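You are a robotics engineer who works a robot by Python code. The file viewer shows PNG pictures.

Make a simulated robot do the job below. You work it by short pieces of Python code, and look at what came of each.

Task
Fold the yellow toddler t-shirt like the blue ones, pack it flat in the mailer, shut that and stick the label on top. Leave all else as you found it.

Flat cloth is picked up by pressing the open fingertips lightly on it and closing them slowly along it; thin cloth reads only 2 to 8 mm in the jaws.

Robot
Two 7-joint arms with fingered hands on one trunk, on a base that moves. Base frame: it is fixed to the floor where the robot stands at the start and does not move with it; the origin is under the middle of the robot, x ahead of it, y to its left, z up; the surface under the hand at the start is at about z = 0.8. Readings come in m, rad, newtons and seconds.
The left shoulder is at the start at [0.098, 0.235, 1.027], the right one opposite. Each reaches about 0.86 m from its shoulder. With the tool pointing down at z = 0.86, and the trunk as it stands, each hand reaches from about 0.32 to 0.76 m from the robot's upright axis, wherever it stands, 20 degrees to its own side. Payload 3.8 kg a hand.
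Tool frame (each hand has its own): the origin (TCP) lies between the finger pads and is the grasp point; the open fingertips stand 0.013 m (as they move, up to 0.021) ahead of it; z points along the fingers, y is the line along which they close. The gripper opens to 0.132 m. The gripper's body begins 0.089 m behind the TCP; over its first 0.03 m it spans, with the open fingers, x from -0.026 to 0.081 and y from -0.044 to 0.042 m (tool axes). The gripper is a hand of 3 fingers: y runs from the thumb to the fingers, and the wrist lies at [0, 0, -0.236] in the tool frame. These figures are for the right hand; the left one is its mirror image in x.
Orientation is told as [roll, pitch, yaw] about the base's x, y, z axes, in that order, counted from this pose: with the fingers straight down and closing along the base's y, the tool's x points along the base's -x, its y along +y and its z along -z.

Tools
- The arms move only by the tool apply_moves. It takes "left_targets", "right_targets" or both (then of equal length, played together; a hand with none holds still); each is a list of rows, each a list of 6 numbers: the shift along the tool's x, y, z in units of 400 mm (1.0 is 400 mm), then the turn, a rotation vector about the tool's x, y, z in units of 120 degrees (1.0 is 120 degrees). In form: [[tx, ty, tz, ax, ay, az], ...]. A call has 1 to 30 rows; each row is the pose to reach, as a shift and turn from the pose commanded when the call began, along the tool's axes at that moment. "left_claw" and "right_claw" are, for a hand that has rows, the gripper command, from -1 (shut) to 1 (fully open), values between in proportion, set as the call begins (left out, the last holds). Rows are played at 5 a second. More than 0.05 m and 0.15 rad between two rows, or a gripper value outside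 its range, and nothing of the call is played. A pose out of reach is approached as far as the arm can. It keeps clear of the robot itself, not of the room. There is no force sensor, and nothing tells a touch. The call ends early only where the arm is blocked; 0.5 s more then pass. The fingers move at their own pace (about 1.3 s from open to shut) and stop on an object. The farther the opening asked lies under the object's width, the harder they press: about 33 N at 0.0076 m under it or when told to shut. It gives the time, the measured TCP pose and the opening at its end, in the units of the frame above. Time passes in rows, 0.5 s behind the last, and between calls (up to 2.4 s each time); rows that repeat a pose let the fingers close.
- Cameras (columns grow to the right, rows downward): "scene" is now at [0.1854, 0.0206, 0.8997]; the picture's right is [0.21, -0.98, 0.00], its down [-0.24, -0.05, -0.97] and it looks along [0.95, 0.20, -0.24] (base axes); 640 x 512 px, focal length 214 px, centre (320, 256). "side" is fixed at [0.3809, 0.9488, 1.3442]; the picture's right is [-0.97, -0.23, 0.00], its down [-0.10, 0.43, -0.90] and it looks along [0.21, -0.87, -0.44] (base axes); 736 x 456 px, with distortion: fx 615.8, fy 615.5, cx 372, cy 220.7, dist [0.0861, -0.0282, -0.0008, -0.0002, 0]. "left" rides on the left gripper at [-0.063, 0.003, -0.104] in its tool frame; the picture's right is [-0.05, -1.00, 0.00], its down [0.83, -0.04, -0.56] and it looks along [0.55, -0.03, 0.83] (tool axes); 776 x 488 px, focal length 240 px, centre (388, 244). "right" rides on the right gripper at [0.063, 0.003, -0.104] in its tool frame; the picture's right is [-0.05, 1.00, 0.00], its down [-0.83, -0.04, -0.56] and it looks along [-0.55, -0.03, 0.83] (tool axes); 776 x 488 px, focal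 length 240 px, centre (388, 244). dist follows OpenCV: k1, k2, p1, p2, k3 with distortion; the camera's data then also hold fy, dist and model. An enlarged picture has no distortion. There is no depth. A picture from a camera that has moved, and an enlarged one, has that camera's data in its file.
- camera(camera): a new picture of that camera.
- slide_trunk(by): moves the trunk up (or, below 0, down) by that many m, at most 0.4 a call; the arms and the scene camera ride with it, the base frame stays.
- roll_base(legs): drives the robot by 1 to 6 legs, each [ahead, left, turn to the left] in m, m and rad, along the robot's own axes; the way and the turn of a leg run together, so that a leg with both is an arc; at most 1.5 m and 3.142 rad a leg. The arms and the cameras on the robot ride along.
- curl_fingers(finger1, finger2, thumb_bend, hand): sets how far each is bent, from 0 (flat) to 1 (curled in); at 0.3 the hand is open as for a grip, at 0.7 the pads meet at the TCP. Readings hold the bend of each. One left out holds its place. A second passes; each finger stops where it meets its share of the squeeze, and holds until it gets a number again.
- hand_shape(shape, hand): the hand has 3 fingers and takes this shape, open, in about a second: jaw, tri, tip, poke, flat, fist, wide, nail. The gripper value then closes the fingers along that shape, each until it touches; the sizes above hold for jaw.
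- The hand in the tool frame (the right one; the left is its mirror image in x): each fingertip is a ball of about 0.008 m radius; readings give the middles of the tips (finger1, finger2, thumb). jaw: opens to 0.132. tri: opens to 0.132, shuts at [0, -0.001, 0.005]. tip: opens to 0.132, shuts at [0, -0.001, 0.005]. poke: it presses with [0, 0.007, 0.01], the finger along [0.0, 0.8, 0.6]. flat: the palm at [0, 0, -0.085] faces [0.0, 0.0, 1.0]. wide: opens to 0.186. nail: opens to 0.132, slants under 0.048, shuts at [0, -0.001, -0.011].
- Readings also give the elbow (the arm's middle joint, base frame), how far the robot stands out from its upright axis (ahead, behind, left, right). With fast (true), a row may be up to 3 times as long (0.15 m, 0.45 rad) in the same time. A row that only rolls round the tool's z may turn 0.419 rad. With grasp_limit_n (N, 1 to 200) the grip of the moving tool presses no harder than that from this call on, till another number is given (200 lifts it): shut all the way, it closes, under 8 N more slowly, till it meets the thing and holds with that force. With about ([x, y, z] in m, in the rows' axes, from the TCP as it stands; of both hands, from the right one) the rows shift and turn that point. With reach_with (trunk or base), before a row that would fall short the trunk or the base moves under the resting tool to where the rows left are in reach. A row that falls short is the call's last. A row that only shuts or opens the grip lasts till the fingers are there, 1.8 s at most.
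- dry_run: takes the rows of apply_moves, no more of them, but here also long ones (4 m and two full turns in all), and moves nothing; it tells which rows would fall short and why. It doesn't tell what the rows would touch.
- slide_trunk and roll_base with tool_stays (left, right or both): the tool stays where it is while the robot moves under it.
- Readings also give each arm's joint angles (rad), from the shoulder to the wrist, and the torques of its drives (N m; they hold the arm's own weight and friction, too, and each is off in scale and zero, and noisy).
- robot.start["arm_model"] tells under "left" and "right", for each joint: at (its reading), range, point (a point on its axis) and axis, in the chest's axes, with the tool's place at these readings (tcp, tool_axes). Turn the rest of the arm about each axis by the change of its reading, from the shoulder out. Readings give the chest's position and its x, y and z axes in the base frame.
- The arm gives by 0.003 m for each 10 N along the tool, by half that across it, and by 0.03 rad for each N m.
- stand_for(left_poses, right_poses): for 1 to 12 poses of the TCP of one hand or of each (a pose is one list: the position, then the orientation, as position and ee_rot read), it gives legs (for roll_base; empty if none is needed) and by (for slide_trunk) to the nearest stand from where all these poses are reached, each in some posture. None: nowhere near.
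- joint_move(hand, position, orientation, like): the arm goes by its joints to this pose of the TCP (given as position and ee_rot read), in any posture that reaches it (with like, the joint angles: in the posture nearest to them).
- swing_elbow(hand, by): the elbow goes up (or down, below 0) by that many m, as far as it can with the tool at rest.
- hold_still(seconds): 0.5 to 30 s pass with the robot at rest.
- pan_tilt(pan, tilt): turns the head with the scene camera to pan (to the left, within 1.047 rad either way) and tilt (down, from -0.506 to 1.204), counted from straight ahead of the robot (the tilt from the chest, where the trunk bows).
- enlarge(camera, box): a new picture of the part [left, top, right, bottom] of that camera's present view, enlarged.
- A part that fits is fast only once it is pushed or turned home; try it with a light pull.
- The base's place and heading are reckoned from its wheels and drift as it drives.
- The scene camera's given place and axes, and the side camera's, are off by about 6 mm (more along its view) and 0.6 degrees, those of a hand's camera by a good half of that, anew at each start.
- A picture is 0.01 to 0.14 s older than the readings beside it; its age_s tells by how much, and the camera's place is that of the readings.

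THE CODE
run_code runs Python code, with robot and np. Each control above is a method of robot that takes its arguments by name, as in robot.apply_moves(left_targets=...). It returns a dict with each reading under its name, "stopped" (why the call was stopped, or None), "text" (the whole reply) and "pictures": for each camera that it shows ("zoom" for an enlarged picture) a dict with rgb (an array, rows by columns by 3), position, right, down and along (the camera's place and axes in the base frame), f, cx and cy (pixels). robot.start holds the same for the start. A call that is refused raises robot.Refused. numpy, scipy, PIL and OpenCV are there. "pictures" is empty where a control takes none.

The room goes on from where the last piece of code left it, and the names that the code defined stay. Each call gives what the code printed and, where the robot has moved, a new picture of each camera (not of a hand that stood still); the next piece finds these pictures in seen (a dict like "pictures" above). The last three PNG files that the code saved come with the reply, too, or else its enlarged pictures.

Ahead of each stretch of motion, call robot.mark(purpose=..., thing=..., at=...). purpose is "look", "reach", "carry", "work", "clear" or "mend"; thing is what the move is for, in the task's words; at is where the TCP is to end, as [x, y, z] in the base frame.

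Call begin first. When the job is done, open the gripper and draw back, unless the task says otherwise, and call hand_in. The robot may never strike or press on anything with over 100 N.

Request:
begin()

```text
The code runs in /workdir/runs/start0.
time_s: 0.0
left_position: [0.4444, 0.3099, 0.9997]
left_ee_rot: [0.0, 0.0, 0.002]
left_width: 0.1319
left_shape: jaw
left_bend: [0.3, 0.3, 0.3]
left_fingertips: [[-0.0122, 0.0743, 0.0047], [0.012, 0.0745, 0.0047], [-0.0001, -0.0752, 0.0035]]
left_joint angles: [1.92, 1.557, -0.749, 1.894, -1.197, 2.011, -0.642]
left_joint torques: [10.46, 3.09, 5.15, -1.3, -0.01, 0.02, 0.01]
left_elbow: [0.259, 0.5071, 1.1004]
right_position: [0.3709, -0.0164, 1.0788]
right_ee_rot: [0.001, 0.0, -0.001]
right_width: 0.1319
right_shape: jaw
right_bend: [0.3, 0.3, 0.3]
right_fingertips: [[0.0115, 0.0734, 0.005], [-0.0123, 0.074, 0.0041], [-0.0001, -0.0748, 0.0044]]
right_joint angles: [2.445, 0.768, -0.906, 1.737, 2.1, -2.011, 0.154]
right_joint torques: [12.13, 4.44, 4.54, -0.86, -0.24, 0.15, -0.08]
right_elbow: [0.3851, -0.2811, 1.1756]
trunk travel left (down, up): [-0.325, 0.157]
robot x, y, heading: [0.0019, 0.0007, -0.0]
stands out: [0.531, 0.283, 0.575, 0.346]
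chest position: [0.0511, -0.0005, 1.0246]
chest axes: [[0.8578, 0.0, -0.514], [0.0, 1.0, 0.0], [0.514, 0.0, 0.8578]]
head pan, tilt: [0.209, 0.244]
at 0 s; pictures: scene, right, left, side
```

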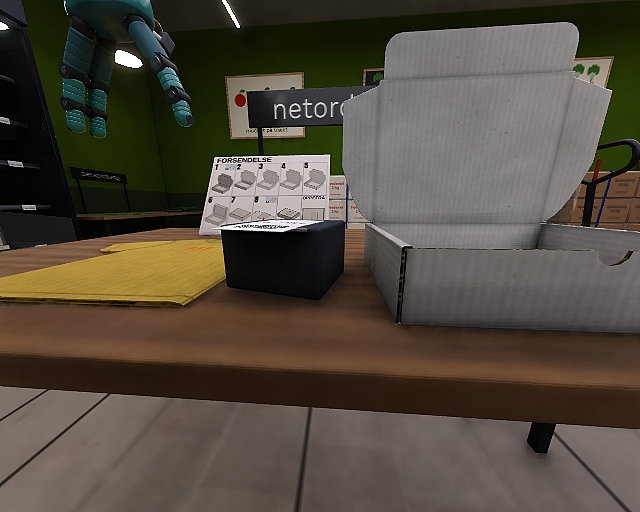

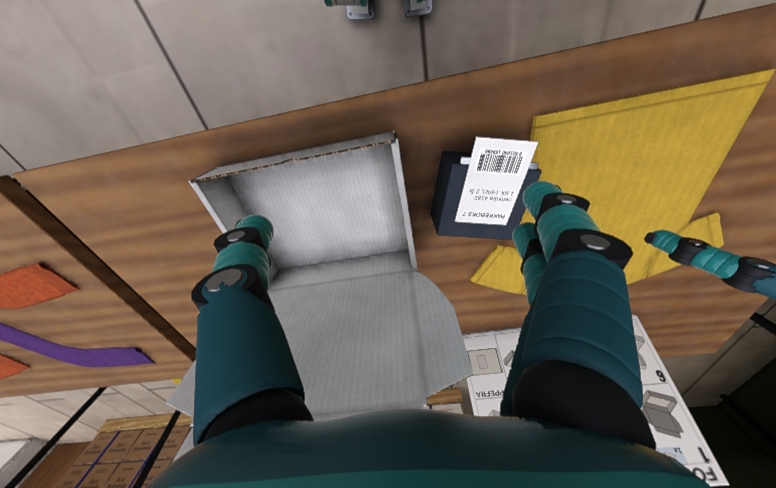

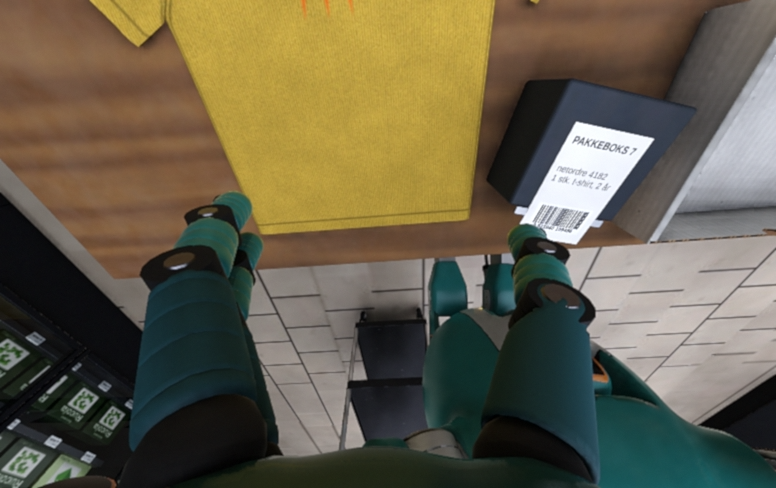

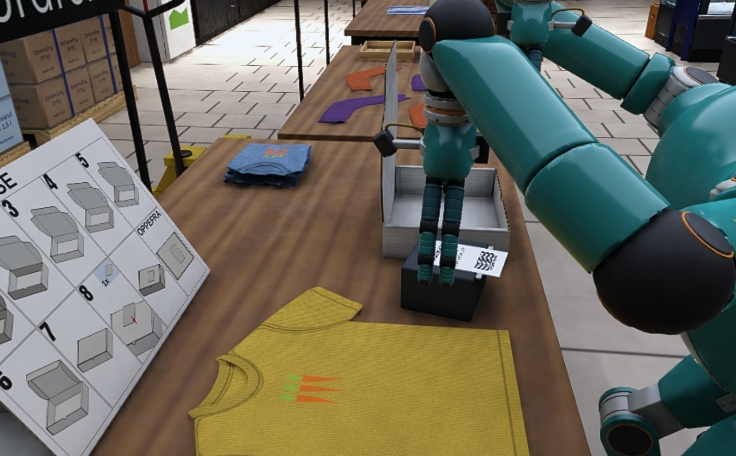

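```python
import json
print(robot.start.keys())
for k,v in robot.start['pictures'].items():
    print(k,{a:b for a,b in v.items() if a!='rgb'})
print(robot.start['arm_model'])
from PIL import Image
r=robot.enlarge(camera='scene',box=[190,145,340,245]); Image.fromarray(r['pictures']['zoom']['rgb']).save('a.png')
r=robot.enlarge(camera='side',box=[205,125,335,205]); Image.fromarray(r['pictures']['zoom']['rgb']).save('b.png')
r=robot.enlarge(camera='side',box=[0,110,230,456]); Image.fromarray(r['pictures']['zoom']['rgb']).save('c.png')
print(r['text'])
```

```text
dict_keys(['stopped', 'text', 'time_s', 'left_position', 'left_ee_rot', 'left_width', 'left_shape', 'left_bend', 'left_fingertips', 'left_joint angles', 'left_joint torques', 'left_elbow', 'right_position', 'right_ee_rot', 'right_width', 'right_shape', 'right_bend', 'right_fingertips', 'right_joint angles', 'right_joint torques', 'right_elbow', 'trunk travel left (down, up)', 'robot x, y, heading', 'stands out', 'chest position', 'chest axes', 'head pan, tilt', 'pictures', 'arm_model'])
scene {'position': array([0.1854, 0.0206, 0.8997]), 'right': array([ 0.2079, -0.9781,  0.    ]), 'down': array([-0.2366, -0.0503, -0.9703]), 'along': array([ 0.9491,  0.2018, -0.2419]), 'f': 214.5, 'cx': 320.0, 'cy': 256.0, 'age_s': 0.03}
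right {'position': array([ 0.3089, -0.013 ,  1.1825]), 'right': array([0.054 , 0.9986, 0.0016]), 'down': array([ 0.8304, -0.0459,  0.5552]), 'along': array([ 0.5545, -0.0287, -0.8317]), 'f': 240.0, 'cx': 388.0, 'cy': 244.0, 'age_s': 0.023}
left {'position': array([0.507 , 0.3117, 1.1036]), 'right': array([ 0.0548, -0.9985,  0.0031]), 'down': array([-0.83  , -0.0439,  0.556 ]), 'along': array([-0.5551, -0.033 , -0.8312]), 'f': 240.0, 'cx': 388.0, 'cy': 244.0, 'age_s': 0.034}
side {'position': array([0.3809, 0.9488, 1.3442]), 'right': array([-0.972 , -0.2348,  0.    ]), 'down': array([-0.1041,  0.4308, -0.8964]), 'along': array([ 0.2105, -0.8714, -0.4432]), 'f': 615.8, 'cx': 372.0, 'cy': 220.7, 'fy': 615.5, 'dist': array([ 0.0861, -0.0282, -0.0008, -0.0002,  0.    ]), 'model': 'radial', 'age_s': 0.04}
{'left': {'at': [1.91934, 1.55736, -0.74822, 1.89316, -1.19642, 2.00992, -0.64263], 'range': [[-1.15192, 2.96706], [-0.40143, 2.56563], [-2.56563, 2.56563], [0.03491, 2.51327], [-2.86234, 2.86234], [-2.00713, 2.00713], [-3.00197, 3.00197]], 'point': [[0.02, 0.1739, 0.0], [0.0392, 0.2348, 0.0261], [0.0672, 0.3197, 0.0631], [0.1432, 0.5039, 0.1731], [0.1783, 0.4553, 0.2528], [0.2284, 0.3089, 0.3832], [0.2567, 0.3089, 0.336]], 'axis': [[0.0, -0.9553, -0.2955], [-0.3414, -0.2778, 0.8979], [-0.2899, -0.8777, -0.3817], [0.8876, -0.0973, -0.4503], [-0.2478, 0.7232, -0.6447], [0.686, 0.6009, 0.4104], [-0.5139, 0.0008, 0.8579]], 'slides': [False, False, False, False, False, False, False], 'tcp': [0.3499, 0.3087, 0.1805], 'tool_axes': [[-0.8579, -0.002, -0.5139], [-0.0013, 1.0, -0.0017], [0.5139, -0.0008, -0.8579]]}, 'right': {'at': [2.44433, 0.7676, -0.90565, 1.73695, 2.10033, -2.00992, 0.15429], 'range': [[-1.15192, 2.96706], [-0.40143, 2.56563], [-2.56563, 2.56563], [0.03491, 2.51327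], [-2.86234, 2.86234], [-2.00713, 2.00713], [-3.00197, 3.00197]], 'point': [[0.02, -0.1739, 0.0], [0.0331, -0.2323, 0.0344], [0.0885, -0.2544, 0.1105], [0.2106, -0.2802, 0.3009], [0.1941, -0.1974, 0.354], [0.1259, -0.0165, 0.4137], [0.1542, -0.0164, 0.3665]], 'axis': [[0.0, -0.9553, 0.2955], [0.7666, -0.1897, -0.6134], [0.5732, -0.2283, 0.787], [-0.7818, -0.4401, 0.4417], [-0.3369, 0.8942, 0.2947], [0.8477, 0.1519, 0.5083], [0.5141, 0.0008, -0.8577]], 'slides': [False, False, False, False, False, False, False], 'tcp': [0.2474, -0.0163, 0.2109], 'tool_axes': [[-0.8577, 0.0017, -0.5141], [0.001, 1.0, 0.0016], [0.5141, 0.0008, -0.8577]]}}
1.33 times; it has an f, cx and cy of its own
at 0 s; pictures: a.png, b.png, c.png
```

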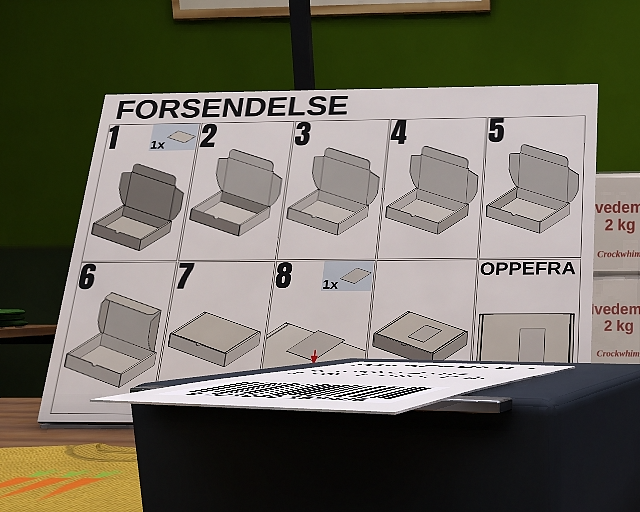

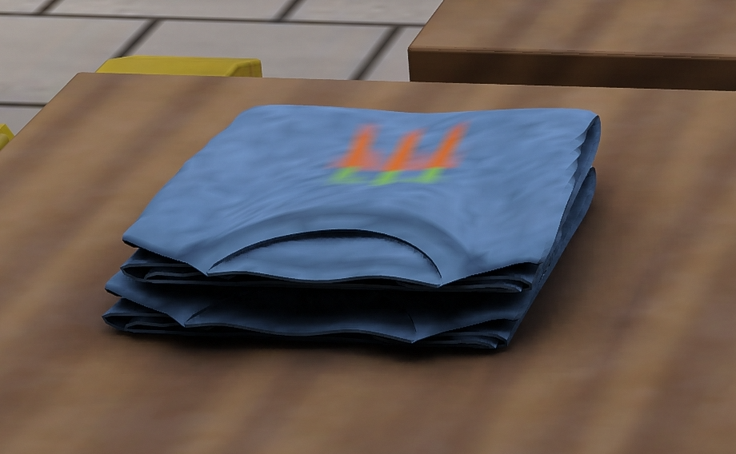

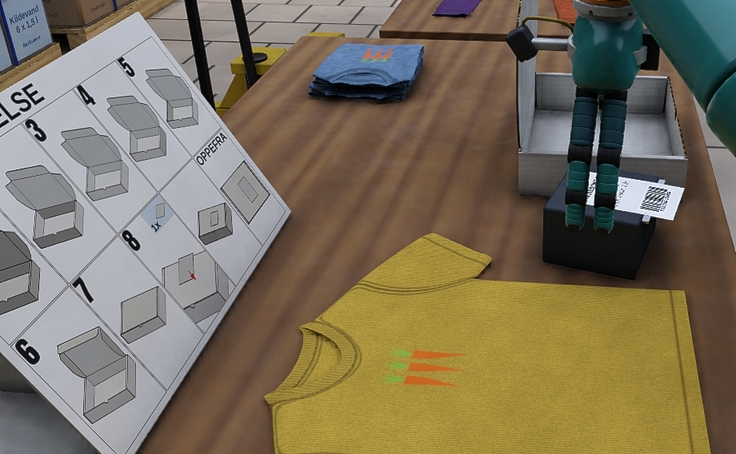

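```python
def zoom(cam,box,name):
    r=robot.enlarge(camera=cam,box=box); p=r['pictures']['zoom']; Image.fromarray(p['rgb']).save(name); return p
zoom('scene',[205,165,275,205],'a.png')
zoom('scene',[265,160,335,205],'b.png')
zoom('scene',[198,200,278,240],'c.png');
```

```text
at 0 s; pictures: a.png, b.png, c.png
```

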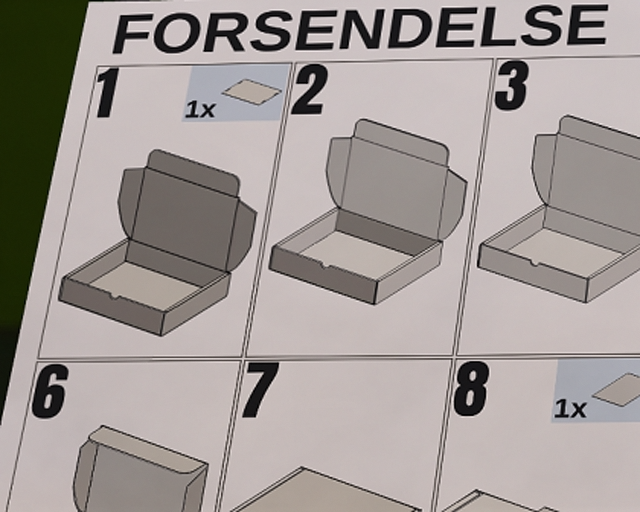

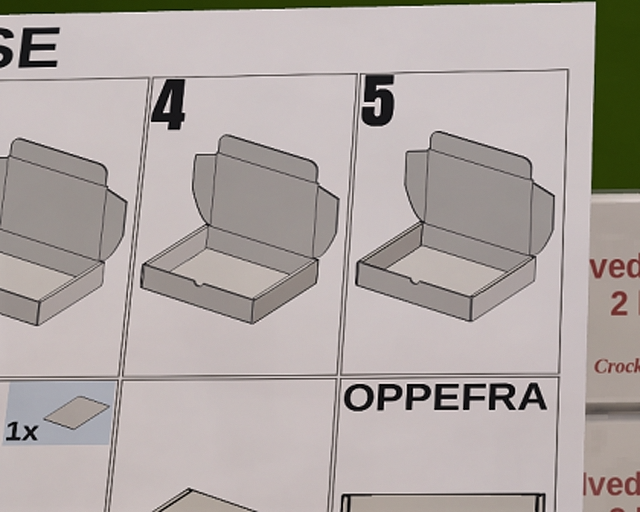

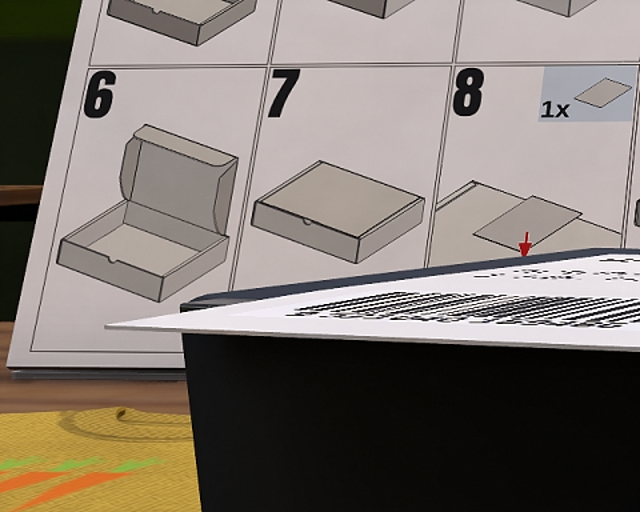

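```python
zoom('side',[80,200,210,380],'a.png')
zoom('side',[10,300,130,450],'b.png')
zoom('side',[360,30,530,330],'c.png');
```

```text
at 0 s; pictures: a.png, b.png, c.png
```

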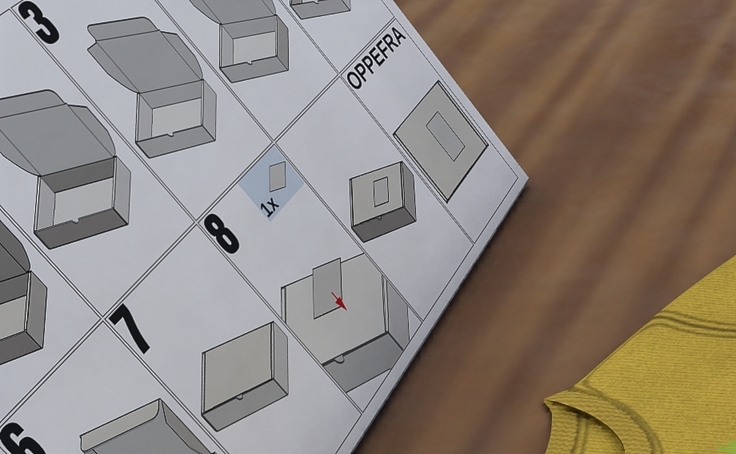

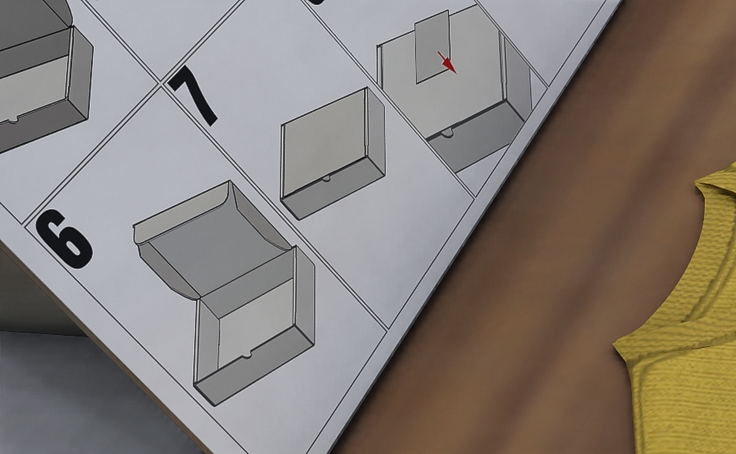

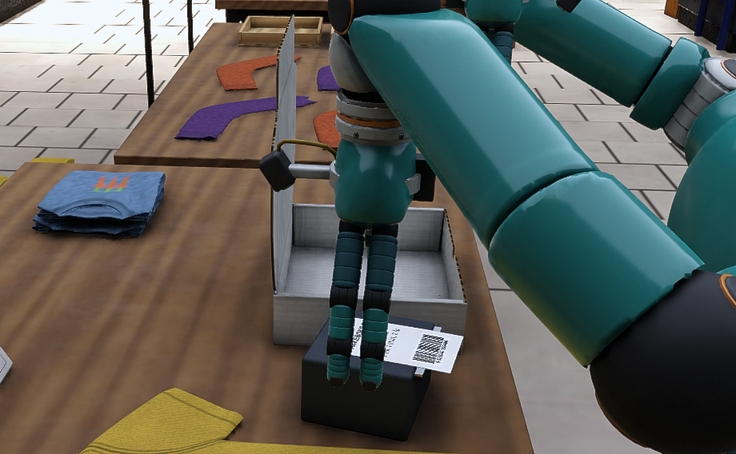

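```python
import cv2, os
from scipy.spatial.transform import Rotation as Rot
def ray(p,u,v):
    fx=p['f']; fy=p.get('fy',fx)
    x=(u-p['cx'])/fx; y=(v-p['cy'])/fy
    if 'dist' in p and p['dist'] is not None:
        K=np.array([[fx,0,p['cx']],[0,fy,p['cy']],[0,0,1.]])
        x,y=cv2.undistortPoints(np.array([[[u,v]]],float),K,np.array(p['dist'],float))[0,0]
    d=np.array(p['along'])+x*np.array(p['right'])+y*np.array(p['down'])
    return np.array(p['position'],float),d/np.linalg.norm(d)
def onz(p,u,v,z):
    o,d=ray(p,u,v); return o+d*(z-o[2])/d[2]
def proj(p,X):
    X=np.atleast_2d(np.array(X,float))-np.array(p['position'])
    z=X@np.array(p['along']); x=X@np.array(p['right'])/z; y=X@np.array(p['down'])/z
    if 'dist' in p and p['dist'] is not None:
        k1,k2,p1,p2,k3=p['dist']; r2=x*x+y*y; c=1+k1*r2+k2*r2**2+k3*r2**3
        x,y=x*c+2*p1*x*y+p2*(r2+2*x*x), y*c+p1*(r2+2*y*y)+2*p2*x*y
    return np.stack([p['cx']+p['f']*x,p['cy']+p.get('fy',p['f'])*y],1),z
def tri(*obs):
    A=np.zeros((3,3));b=np.zeros(3);R=[]
    for p,u,v in obs:
        o,d=ray(p,u,v);M=np.eye(3)-np.outer(d,d);A+=M;b+=M@o;R.append((o,M))
    X=np.linalg.solve(A,b)
    return X.round(4),[round(float(np.linalg.norm(M@(X-o))),4) for o,M in R]
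def ortho(p,z,xr,yr,res=0.001,grid=0.05,name=None):
    # picture: up=+x, left=+y
    xs=np.arange(xr[1],xr[0],-res); ys=np.arange(yr[1],yr[0],-res)
    XX,YY=np.meshgrid(xs,ys,indexing='ij')
    P=np.stack([XX.ravel(),YY.ravel(),np.full(XX.size,z)],1)
    uv,d=proj(p,P); uv[d<0.01]=-10
    im=cv2.remap(np.ascontiguousarray(p['rgb']),uv[:,0].reshape(XX.shape).astype(np.float32)-0.5,uv[:,1].reshape(XX.shape).astype(np.float32)-0.5,cv2.INTER_CUBIC)
    if grid:
        ov=im.copy()
        for x in np.arange(np.ceil(xr[0]/grid)*grid,xr[1],grid):
            r=int(round((xr[1]-x)/res)); cv2.line(ov,(0,r),(im.shape[1],r),(255,255,255),1); cv2.putText(im,'%.2f'%x,(2,r-2),0,0.4,(255,255,255),1);cv2.putText(ov,'%.2f'%x,(2,r-2),0,0.4,(255,255,255),1)
        for y in np.arange(np.ceil(yr[0]/grid)*grid,yr[1],grid):
            c=int(round((yr[1]-y)/res)); cv2.line(ov,(c,0),(c,im.shape[0]),(255,255,255),1); cv2.putText(im,'%.2f'%y,(c+2,12),0,0.4,(255,255,255),1);cv2.putText(ov,'%.2f'%y,(c+2,12),0,0.4,(255,255,255),1)
        im=cv2.addWeighted(im,0.7,ov,0.3,0)
    if name: Image.fromarray(im).save(name)
    return im
S0=robot.start['pictures']
# hem corner near the dispenser
print(tri((S0['side'],509,331),(S0['left'],469,219),(S0['right'],535,115),(S0['scene'],186,305)))
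print(tri((S0['left'],260,234),(S0['right'],773,69)))
print(tri((S0['side'],318,287),(S0['right'],471,281)),tri((S0['side'],363,305),(S0['right'],495,246),(S0['left'],535,4)))
ortho(S0['side'],0.8,(0.2,1.1),(-0.6,0.7),0.0013,name='a.png')
ortho(S0['left'],0.8,(0.2,0.8),(-0.1,0.7),0.001,name='b.png')
ortho(S0['right'],0.8,(0.2,1.0),(-0.4,0.7),0.0012,name='c.png');
```

```text
(array([0.3556, 0.1908, 0.8025]), [0.005, 0.0029, 0.001, 0.0064])
(array([0.318 , 0.484 , 0.8043]), [0.0033, 0.0033])
(array([0.6651, 0.1441, 0.8042]), [0.0003, 0.0003]) (array([0.5777, 0.1792, 0.8036]), [0.0041, 0.0013, 0.0042])
at 0 s; pictures: a.png, b.png, c.png
```

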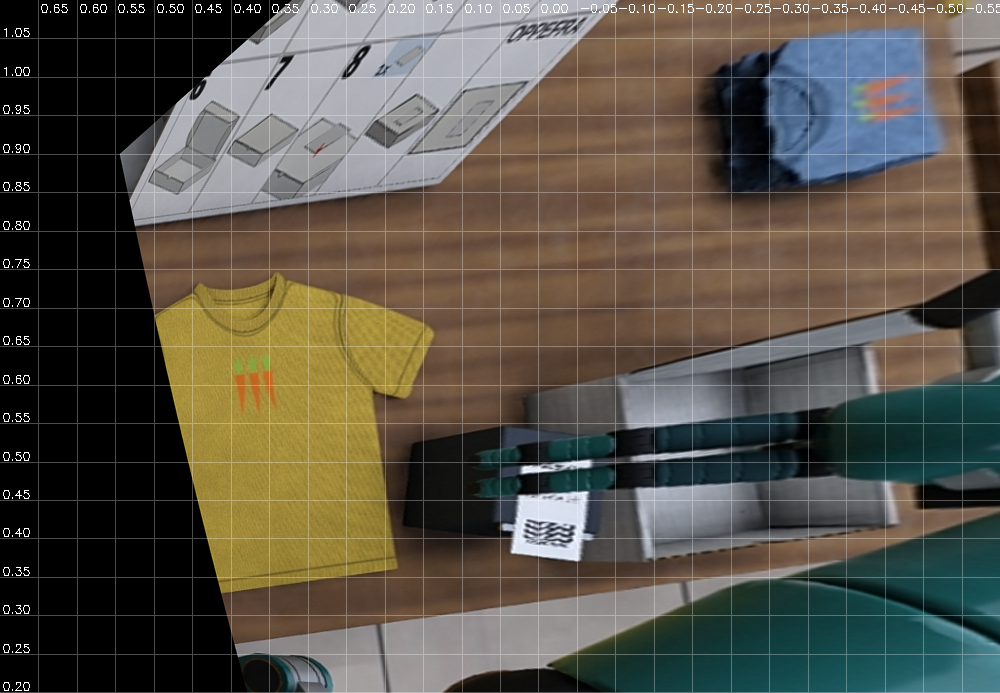

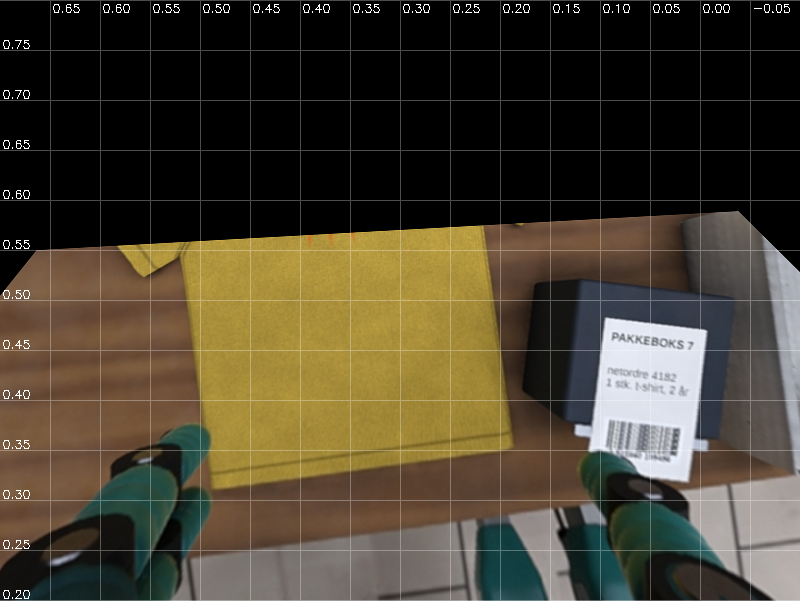

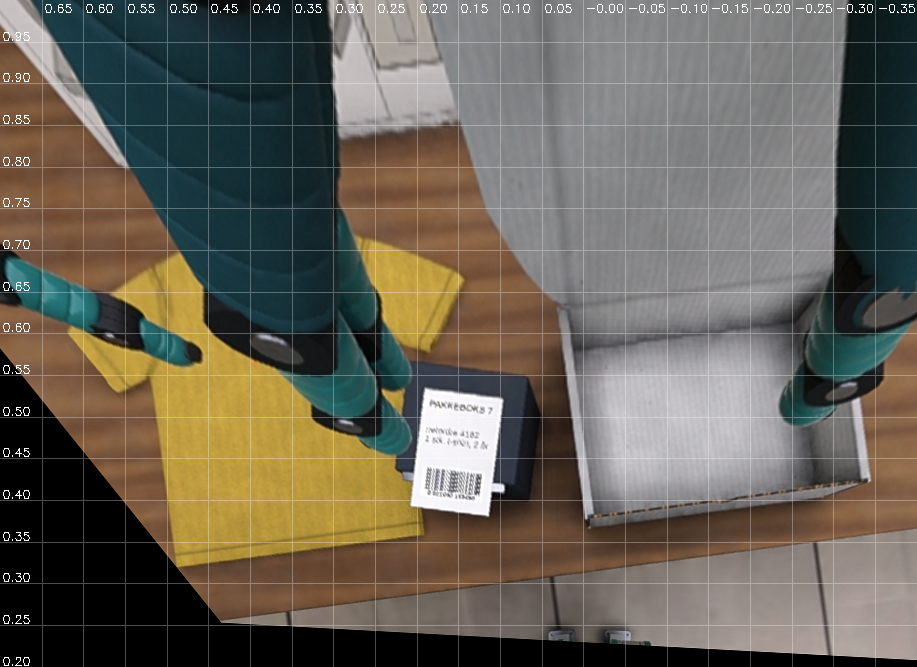

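```python
pb=zoom('side',[215,135,325,195],'a.png')
print(pb['rgb'].shape)
pc=zoom('scene',[330,10,640,340],'b.png')
pd=zoom('right',[160,100,500,440],'c.png')
print(onz(S0['left'],115,278,0.8),onz(S0['left'],0,160,0.8),onz(S0['left'],640,244,0.8),onz(S0['right'],15,175,0.8),onz(S0['right'],770,4,0.8))
```

```text
(454, 736, 3)
[0.21181019 0.75209397 0.8       ] [0.40297567 0.78194088 0.8       ] [ 0.32454921 -0.08484884  0.8       ] [ 0.39812952 -0.61630314  0.8       ] [0.25641638 0.43091786 0.8       ]
at 0 s; pictures: a.png, b.png, c.png
```

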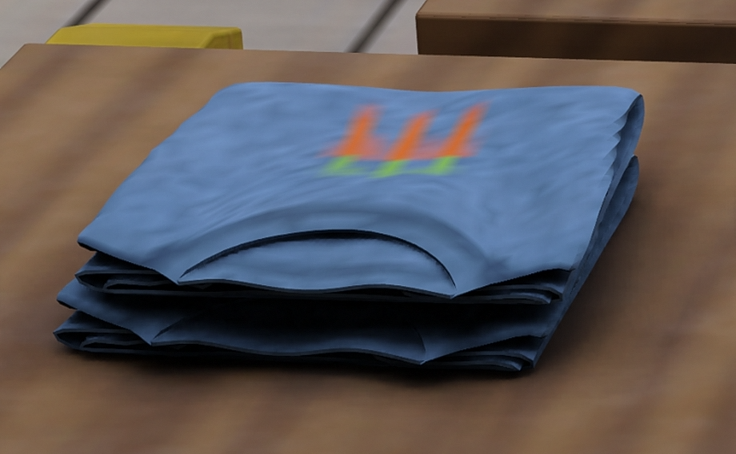

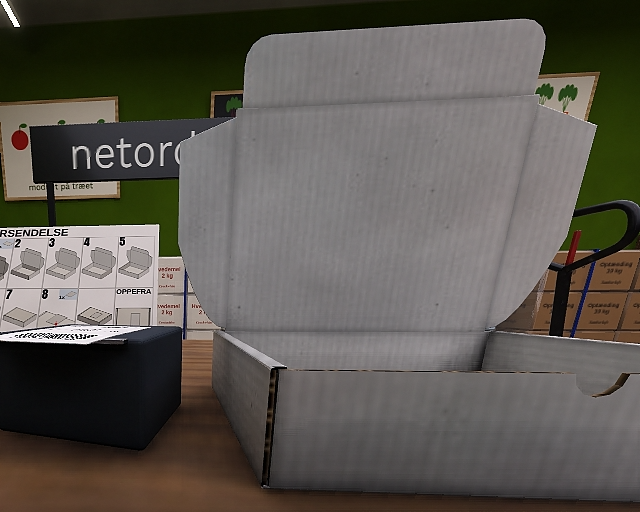

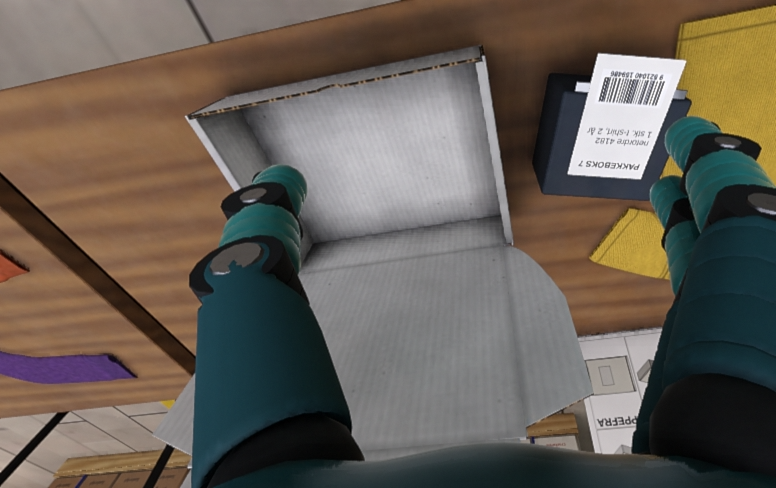

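```python
for uv in [(55,343),(530,372),(636,195)]: print(onz(pb,*uv,0.803).round(3))
for z in (0.835,0.845):
  print([onz(pb,*uv,z).round(3) for uv in [(78,240),(572,268),(643,92),(225,85),(180,283),(455,296)]])
print('box')
print('FL top',tri((pc,274,368),(pd,483,50),(S0['side'],510,230)))
print('BL top',tri((pc,214,332),(pd,512,245),(S0['side'],383,227)))
print('FR top',tri((pd,187,117),(S0['side'],496,169)))
print('FL bot',onz(pc,267,488,0.8),onz(S0['scene'],397,323,0.8))
print('BL bot',onz(S0['side'],383,257,0.8))
print('lid TL',tri((pc,238,112),(pd,527,428)), 'flapL',tri((pc,180,143),(pd,590,396)),'flapR',tri((pc,597,125),(pd,153,433)))
print('label',[tri((S0['left'],*a),(S0['right'],*b)) for a,b in [((576,122),(504,225)),((654,139),(456,222)),((578,244),(476,137))]])
print('disp',[tri((S0['left'],*a),(S0['right'],*b)) for a,b in [((696,108),(438,235)),((487,180),(530,170))]])
```

```text
[ 1.01  -0.227  0.803]
[ 0.846 -0.241  0.803]
[ 0.865 -0.406  0.803]
[array([ 1.005, -0.242,  0.835]), array([ 0.835, -0.257,  0.835]), array([ 0.868, -0.428,  0.835]), array([ 1.021, -0.399,  0.835]), array([ 0.956, -0.214,  0.835]), array([ 0.864, -0.224,  0.835])]
[array([ 0.993, -0.218,  0.845]), array([ 0.826, -0.233,  0.845]), array([ 0.859, -0.401,  0.845]), array([ 1.009, -0.373,  0.845]), array([ 0.944, -0.191,  0.845]), array([ 0.855, -0.201,  0.845])]
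box
FL top (array([ 0.3666, -0.0084,  0.8655]), [0.0025, 0.0062, 0.0062])
BL top (array([0.5837, 0.0218, 0.8618]), [0.0005, 0.0021, 0.0018])
FR top (array([ 0.4085, -0.2875,  0.8654]), [0.0042, 0.0042])
FL bot [ 0.35716215 -0.01142131  0.8       ] [ 0.35916469 -0.00959009  0.8       ]
BL bot [0.58605067 0.01609762 0.8       ]
lid TL (array([0.5644, 0.0103, 1.0718]), [0.0008, 0.0008]) flapL (array([0.5669, 0.062 , 1.0509]), [0.0022, 0.0022]) flapR (array([ 0.6072, -0.2986,  1.0488]), [0.0051, 0.0051])
label [(array([0.4891, 0.1481, 0.875 ]), [0.0008, 0.0008]), (array([0.4793, 0.0761, 0.8783]), [0.0001, 0.0001]), (array([0.3671, 0.0877, 0.8779]), [0.0006, 0.0006])]
disp [(array([0.5035, 0.0525, 0.8734]), [0.0007, 0.0007]), (array([0.4226, 0.1901, 0.8318]), [0.0024, 0.0024])]
at 0 s; pictures: none, as the robot has not moved
```

```python
pe=zoom('side',[175,335,335,435],'a.png')
pf=zoom('scene',[60,225,240,315],'b.png')
pg=zoom('side',[270,275,430,375],'c.png')
```

```text
at 0 s; pictures: a.png, b.png, c.png
```

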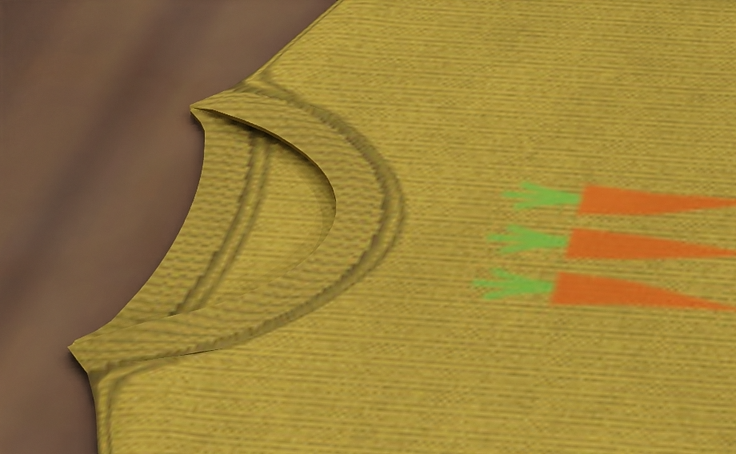

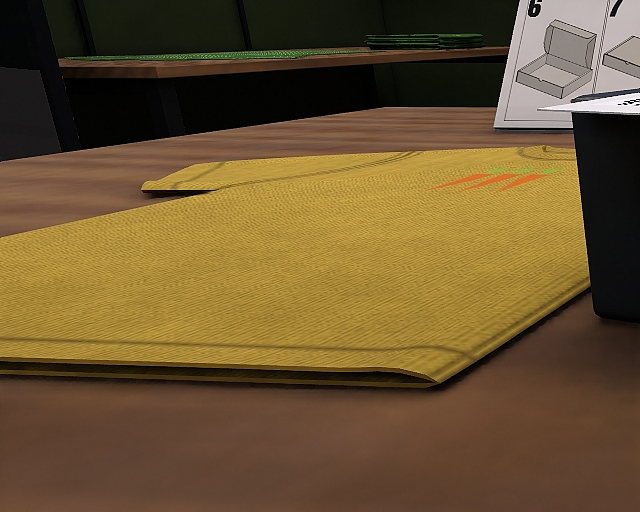

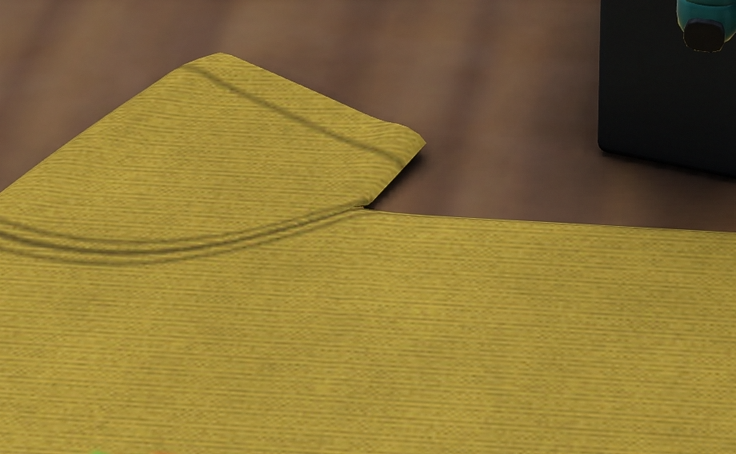

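```python
TH=np.radians(7.8)
RT=Rot.from_euler('z',TH).as_matrix()
def W(u,v,z): return RT@np.array([u,v,z],float)
def T(p): return (RT.T@np.array(p,float))
R0=np.diag([-1.,1,-1])
def Rrpy(rpy): return Rot.from_euler('xyz',rpy).as_matrix()@R0
def rpy(R): return Rot.from_matrix(R@R0.T).as_euler('xyz')
def Rx(d): return Rot.from_euler('x',d,degrees=True).as_matrix()
def Ry(d): return Rot.from_euler('y',d,degrees=True).as_matrix()
def Rz(d): return Rot.from_euler('z',d,degrees=True).as_matrix()
def O(yaw=0,tu=0,tv=0):
    # yaw about z in table frame; then tilt: tu>0 fingers point to +u, tv>0 fingers point to +v
    return RT@Ry(-tu)@Rx(tv)@Rz(yaw)@R0
def P6(p,R): return [float(x) for x in np.r_[p,rpy(R)]]
for n,(a,b) in dict(hemR=(469,219),hemL=(260,234),pitL=(167,24),cuffL=(138,46)).items(): print(n,T(onz(S0['left'],a,b,0.803)).round(3))
for n,(a,b) in dict(hemR=(535,115),hemL=(773,69),cuffRtop=(471,281),cuffRbot=(495,246),cuffLtop=(722,245),cuffLbot=(718,213)).items(): print('r',n,T(onz(S0['right'],a,b,0.803)).round(3))
for n,(a,b) in dict(hemR=(509,331),cuffRtop=(318,287),cuffRbot=(363,305),pitR=(349,320)).items(): print('s',n,T(onz(S0['side'],a,b,0.803)).round(3))
for n,(a,b) in dict(neckR=(191,106),neckL=(68,347),shL=(98,452),car=(568,243)).items(): print('s',n,T(onz(pe,a,b,0.804)).round(3))
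Lp=[P6(W(0.745,0.375,0.82),O(0)),P6(W(0.70,0.41,0.98),O(10)),P6(W(0.33,0.60,1.16),O(90,25)),P6(W(0.67,0.60,0.82),O(90)),P6(W(0.36,0.52,0.82),O(90)),P6(W(0.65,0.23,0.82),O(0)),P6(W(0.65,0.42,1.0),O(0))]
Rp=[P6(W(0.39,0.375,0.82),O(0)),P6(W(0.36,0.35,0.98),O(10)),P6(W(0.33,0.245,1.16),O(90,25)),P6(W(0.67,0.245,0.82),O(90)),P6(W(0.44,0.24,0.82),O(90)),P6(W(0.52,0.6,0.82),O(0)),P6(W(0.52,0.42,1.0),O(0))]
r=robot.stand_for(left_poses=Lp,right_poses=Rp); print(r['text'])
```

```text
hemR [0.377 0.138 0.803]
hemL [0.377 0.441 0.803]
pitL [0.607 0.441 0.803]
cuffL [0.594 0.478 0.803]
r hemR [0.379 0.141 0.803]
r hemL [0.382 0.433 0.803]
r cuffRtop [0.679 0.053 0.803]
r cuffRbot [0.597 0.098 0.803]
r cuffLtop [0.677 0.524 0.803]
r cuffLbot [0.599 0.479 0.803]
s hemR [0.383 0.138 0.803]
s cuffRtop [0.679 0.05  0.803]
s cuffRbot [0.601 0.094 0.803]
s pitR [0.617 0.136 0.803]
s neckR [0.784 0.241 0.804]
s neckL [0.784 0.342 0.804]
s shL [0.763 0.377 0.804]
s car [0.66  0.288 0.804]
legs: None
by: None
at 0 s; pictures: scene, side
```

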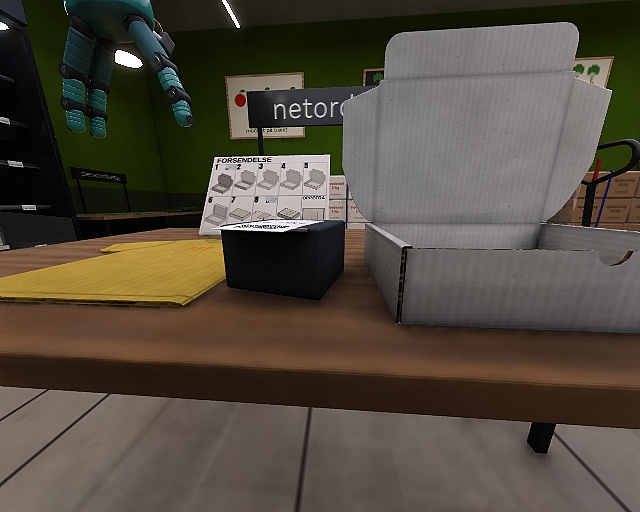

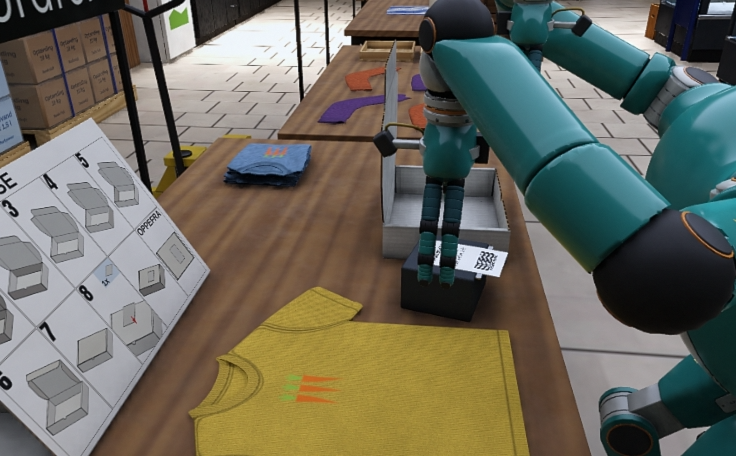

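```python
from scipy.optimize import least_squares
AM=robot.start['arm_model']
def fk_c(h,q):
    m=AM[h]; R=np.eye(3); t=np.zeros(3); pts=[]
    for i in range(7):
        a=np.array(m['axis'][i]);a=a/np.linalg.norm(a); p=np.array(m['point'][i])
        pts.append(R@p+t)
        Ri=Rot.from_rotvec(a*(q[i]-m['at'][i])).as_matrix()
        t=t+R@(p-Ri@p); R=R@Ri
    return R@np.array(m['tcp'])+t, R@np.array(m['tool_axes']).T, np.array(pts)
def chest(r): return np.array(r['chest position']),np.array(r['chest axes']).T
def fk(h,q,ch):
    p,R,pts=fk_c(h,q); return ch[0]+ch[1]@p, ch[1]@R, ch[0]+pts@ch[1].T
ch0=chest(robot.start)
for h in('left','right'):
    p,R,pts=fk(h,robot.start[h+'_joint angles'],ch0); print(p.round(4),rpy(R).round(3),pts.round(3))
def ik(h,p,R,ch,q0,w=0.002):
    rg=np.array(AM[h]['range']); lo=rg[:,0]+0.02;hi=rg[:,1]-0.02
    q0=np.clip(q0,lo+1e-3,hi-1e-3)
    def f(q):
        a,B,_=fk(h,q,ch); return np.r_[a-p,0.25*Rot.from_matrix(B@R.T).as_rotvec(),w*(q-q0)]
    s=least_squares(f,q0,bounds=(lo,hi),max_nfev=80); e=f(s.x)
    return s.x,np.linalg.norm(e[:3]),np.linalg.norm(e[3:6])/0.25
def stand(u,v,dz=0,ch=ch0): return (W(u,v,dz)+RT@ch[0],RT@ch[1])
for h,Ps in(('left',Lp),('right',Rp)):
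    q=np.array(robot.start[h+'_joint angles'])
    for P in Ps:
        q,e,er=ik(h,np.array(P[:3]),Rrpy(P[3:]),stand(0.03,0.42),q)
        print(h,T(P[:3]).round(2),q.round(2),round(e,3),round(er,3),T(fk(h,q,stand(0.03,0.42))[2][3]).round(2))
```

```text
[0.4439 0.3083 0.9995] [0.001 0.    0.002] [[0.068 0.173 1.014]
 [0.098 0.234 1.027]
 [0.141 0.319 1.044]
 [0.263 0.503 1.1  ]
 [0.334 0.455 1.15 ]
 [0.444 0.308 1.236]
 [0.444 0.308 1.181]]
[ 0.3719 -0.0171  1.0785] [-0.    -0.001 -0.002] [[ 0.068 -0.174  1.014]
 [ 0.097 -0.233  1.037]
 [ 0.184 -0.255  1.074]
 [ 0.386 -0.281  1.175]
 [ 0.399 -0.198  1.229]
 [ 0.372 -0.017  1.315]
 [ 0.372 -0.017  1.26 ]]
left [0.74 0.38 0.82] [ 2.21  0.14 -1.35  0.19 -1.52  1.49 -1.05] 0.029 0.107 [0.42 0.52 1.04]
left [0.7  0.41 0.98] [ 2.45  0.24 -1.33  0.19 -1.48  1.8  -0.9 ] 0.013 0.048 [0.41 0.53 1.13]
left [0.33 0.6  1.16] [ 2.95  1.41 -1.08  2.14 -0.84  1.97  1.55] 0.0 0.0 [0.26 0.87 1.24]
left [0.67 0.6  0.82] [ 2.14  0.95 -1.53  1.2  -1.36  1.48  0.71] 0.0 0.0 [0.43 0.77 1.08]
left [0.36 0.52 0.82] [ 2.23  1.11 -1.48  2.45 -1.42  1.37  1.8 ] 0.0 0.0 [0.4  0.81 1.11]
left [0.65 0.23 0.82] [ 2.3  -0.1  -1.46  0.19 -1.39  1.49 -0.79] 0.026 0.098 [0.38 0.45 1.04]
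left [0.65 0.42 1.  ] [ 2.47  0.46 -1.41  0.66 -1.3   1.83 -0.8 ] 0.0 0.0 [0.42 0.6  1.15]
right [0.39 0.38 0.82] [ 1.95  0.85 -1.15  2.24  1.63 -1.66  0.25] 0.0 0.0 [0.43 0.08 1.03]
right [0.36 0.35 0.98] [ 2.23  0.94 -0.88  2.19  2.08 -1.85  0.13] 0.0 0.0 [0.42 0.07 1.12]
right [0.33 0.24 1.16] [ 2.89  1.37 -1.01  2.14  2.3  -1.99 -1.55] 0.0 0.0 [ 0.27 -0.02  1.24]
right [0.67 0.24 0.82] [ 2.12  0.93 -1.48  1.2   1.75 -1.5  -2.42] 0.0 0.0 [0.43 0.07 1.07]
right [0.44 0.24 0.82] [ 2.12  1.37 -1.46  2.27  1.72 -1.41 -1.79] 0.0 0.0 [ 0.35 -0.04  1.1 ]
right [0.52 0.6  0.82] [ 2.34  0.17 -1.53  1.02  1.84 -1.46 -0.25] 0.0 0.0 [0.42 0.32 1.08]
right [0.52 0.42 1.  ] [ 2.51  0.77 -1.39  1.48  2.02 -1.71 -0.28] 0.0 0.0 [0.41 0.15 1.18]
at 0 s; pictures: none, as the robot has not moved
```

```python
ph=zoom('left',[330,230,740,488],'a.png')
pi_=zoom('side',[500,0,736,456],'b.png')
pj=zoom('right',[280,0,520,150],'c.png')
print(proj(S0['left'],[[0.185,0.02,0.9],[0.15,0,0.8],[0.1,0,0.8],[0.05,0,0.8],[0.2,0,0.8],[0.28,0,0.1],[0.28,0.15,0.1]])[0])
print(proj(S0['side'],[[0.185,0.02,0.9],[0.15,0,0.8],[0.1,0,0.8],[0.05,0,0.8],[0.2,0,0.8],[0.28,0,0.1]])[0])
print(proj(S0['right'],[[0.185,0.02,0.9],[0.15,0,0.8],[0.1,0,0.8],[0.05,0,0.8],[0.2,0,0.8],[0.28,0,0.1]])[0])
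```

```text
[[571.21155483 355.98908771]
 [539.41767507 317.53606022]
 [529.46975345 333.74479583]
 [520.59134312 348.21091359]
 [550.64074707 299.24964686]
 [461.121711   155.98440551]
 [424.26752524 153.89636638]]
[[636.39812147 232.54653289]
 [646.44688267 283.85471199]
 [680.55011126 287.95783525]
 [715.70179784 292.19117326]
 [613.33815822 279.87651853]
 [521.16648113 553.83092884]]
[[ 425.47415696 -135.29061326]
 [ 391.9601101  -116.46832179]
 [ 389.29463032 -215.31475046]
 [ 385.7806571  -345.62663864]
 [ 394.05130959  -38.91845539]
 [ 390.63079875   74.1381177 ]]
at 0 s; pictures: a.png, b.png, c.png
```

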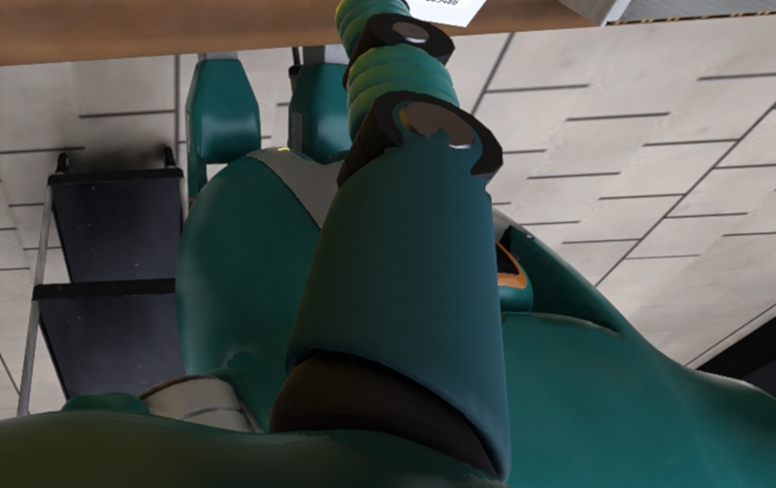

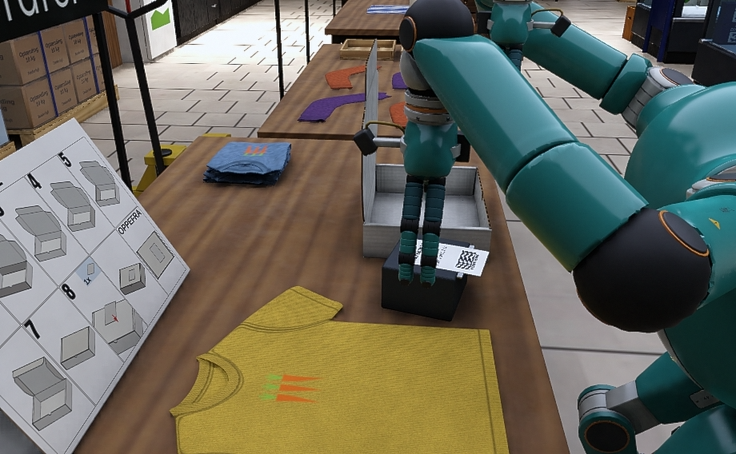

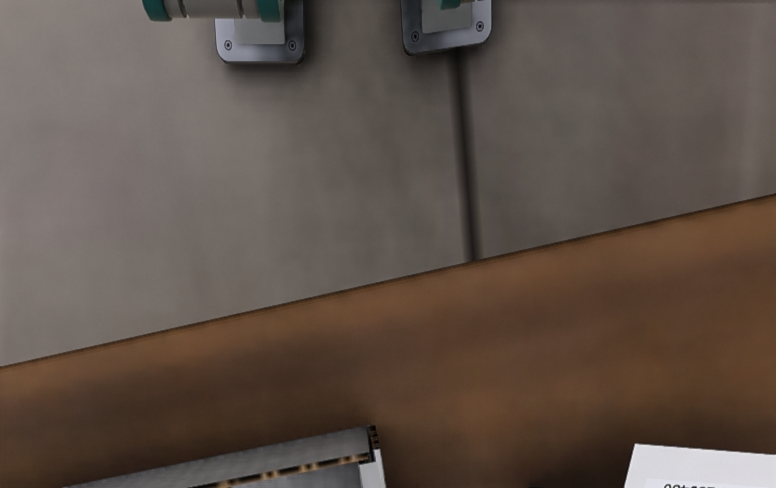

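```python
def stand2(u,v,hd=0,dz=0,ch=ch0): return (W(u,v,dz)+Rz(hd)@ch[0],Rz(hd)@ch[1])
def test(Lp,Rp,ch,q0=None):
  for h,Ps in(('left',Lp),('right',Rp)):
    q=np.array((q0 or robot.start)[h+'_joint angles'])
    for p,R in Ps:
        q,e,er=ik(h,p,R,ch,q)
        print(h,T(p).round(2),q.round(2),round(e,3),round(er,3),T(fk(h,q,ch)[2][3]).round(2))
Lq=[(W(0.742,0.375,0.82),O(0)),(W(0.72,0.43,0.98),O(10)),(W(0.62,0.55,1.12),O(45,15)),(W(0.38,0.58,1.16),O(90,25)),(W(0.71,0.58,0.82),O(90,-10)),(W(0.41,0.52,0.82),O(90)),(W(0.69,0.52,0.84),O(90)),(W(0.69,0.22,0.82),O(0)),(W(0.69,0.42,1.0),O(0)),(W(0.69,0.6,0.84),O(0))]
Rq=[(W(0.395,0.375,0.82),O(0)),(W(0.38,0.37,0.98),O(10)),(W(0.38,0.30,1.12),O(45,15)),(W(0.38,0.235,1.16),O(90,25)),(W(0.71,0.235,0.82),O(90,-10)),(W(0.48,0.24,0.82),O(90)),(W(0.6,0.24,0.83),O(90)),(W(0.56,0.22,0.82),O(0)),(W(0.56,0.42,1.0),O(0)),(W(0.56,0.6,0.84),O(0))]
test(Lq,Rq,stand2(0.07,0.37,3))
```

```text
left [0.74 0.38 0.82] [ 2.07  0.52 -1.17  0.77 -1.67  1.66 -0.79] 0.0 0.0 [0.51 0.56 1.03]
left [0.72 0.43 0.98] [ 2.26  0.71 -1.1   0.88 -1.58  1.93 -0.62] 0.0 0.0 [0.5  0.61 1.11]
left [0.62 0.55 1.12] [ 2.48  1.25 -1.12  1.54 -1.36  1.99  0.2 ] 0.0 0.0 [0.42 0.76 1.18]
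left [0.38 0.58 1.16] [ 2.95  1.61 -1.09  2.2  -0.83  1.99  1.49] 0.012 0.046 [0.31 0.84 1.21]
left [0.71 0.58 0.82] [ 2.09  1.03 -1.53  1.07 -1.27  1.64  0.57] 0.0 0.0 [0.49 0.72 1.07]
left [0.41 0.52 0.82] [ 1.4   1.08 -0.53  2.49 -1.48  1.99  1.73] 0.006 0.023 [0.43 0.79 0.94]
left [0.69 0.52 0.84] [ 1.74  0.93 -0.76  1.4  -1.79  1.9   0.87] 0.0 0.0 [0.48 0.72 0.99]
left [0.69 0.22 0.82] [ 2.21  0.01 -0.97  0.22 -1.89  1.64 -0.82] 0.002 0.008 [0.45 0.4  1.04]
left [0.69 0.42 1.  ] [ 2.5   0.33 -2.19  0.05 -0.67  1.99 -1.22] 0.031 0.1 [0.47 0.48 1.13]
left [0.69 0.6  0.84] [ 2.15  0.58 -2.26  0.05 -0.63  1.85 -1.57] 0.064 0.23 [0.51 0.59 1.04]
right [0.4  0.38 0.82] [ 2.05  0.58 -1.21  2.14  1.62 -1.65  0.35] 0.0 0.0 [0.47 0.09 1.03]
right [0.38 0.37 0.98] [ 2.31  0.62 -0.94  2.02  2.   -1.84  0.19] 0.0 0.0 [0.46 0.1  1.13]
right [0.38 0.3  1.12] [ 2.63  0.87 -0.85  1.97  2.16 -1.99 -0.54] 0.0 0.0 [0.39 0.04 1.23]
right [0.38 0.24 1.16] [ 2.77  1.13 -0.9   2.05  2.18 -1.99 -1.5 ] 0.0 0.0 [ 0.33 -0.03  1.25]
right [0.71 0.24 0.82] [ 2.14  0.48 -1.39  0.57  1.74 -1.74 -2.67] 0.0 0.001 [0.47 0.13 1.05]
right [0.48 0.24 0.82] [ 2.03  1.06 -1.29  2.14  1.67 -1.53 -1.69] 0.0 0.0 [ 0.42 -0.05  1.06]
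right [0.6  0.24 0.83] [ 2.07  0.92 -1.31  1.64  1.67 -1.58 -2.04] 0.0 0.0 [ 0.44 -0.01  1.06]
right [0.56 0.22 0.82] [ 2.07  1.04 -1.36  1.84  1.69 -1.51 -0.39] 0.0 0.0 [ 0.42 -0.04  1.07]
right [0.56 0.42 1.  ] [ 2.49  0.48 -1.26  1.22  1.9  -1.79 -0.31] 0.0 0.0 [0.45 0.15 1.16]
right [0.56 0.6  0.84] [ 2.43 -0.32 -1.4   0.21  1.79 -1.6  -0.61] 0.002 0.008 [0.36 0.37 1.06]
at 0 s; pictures: none, as the robot has not moved
```

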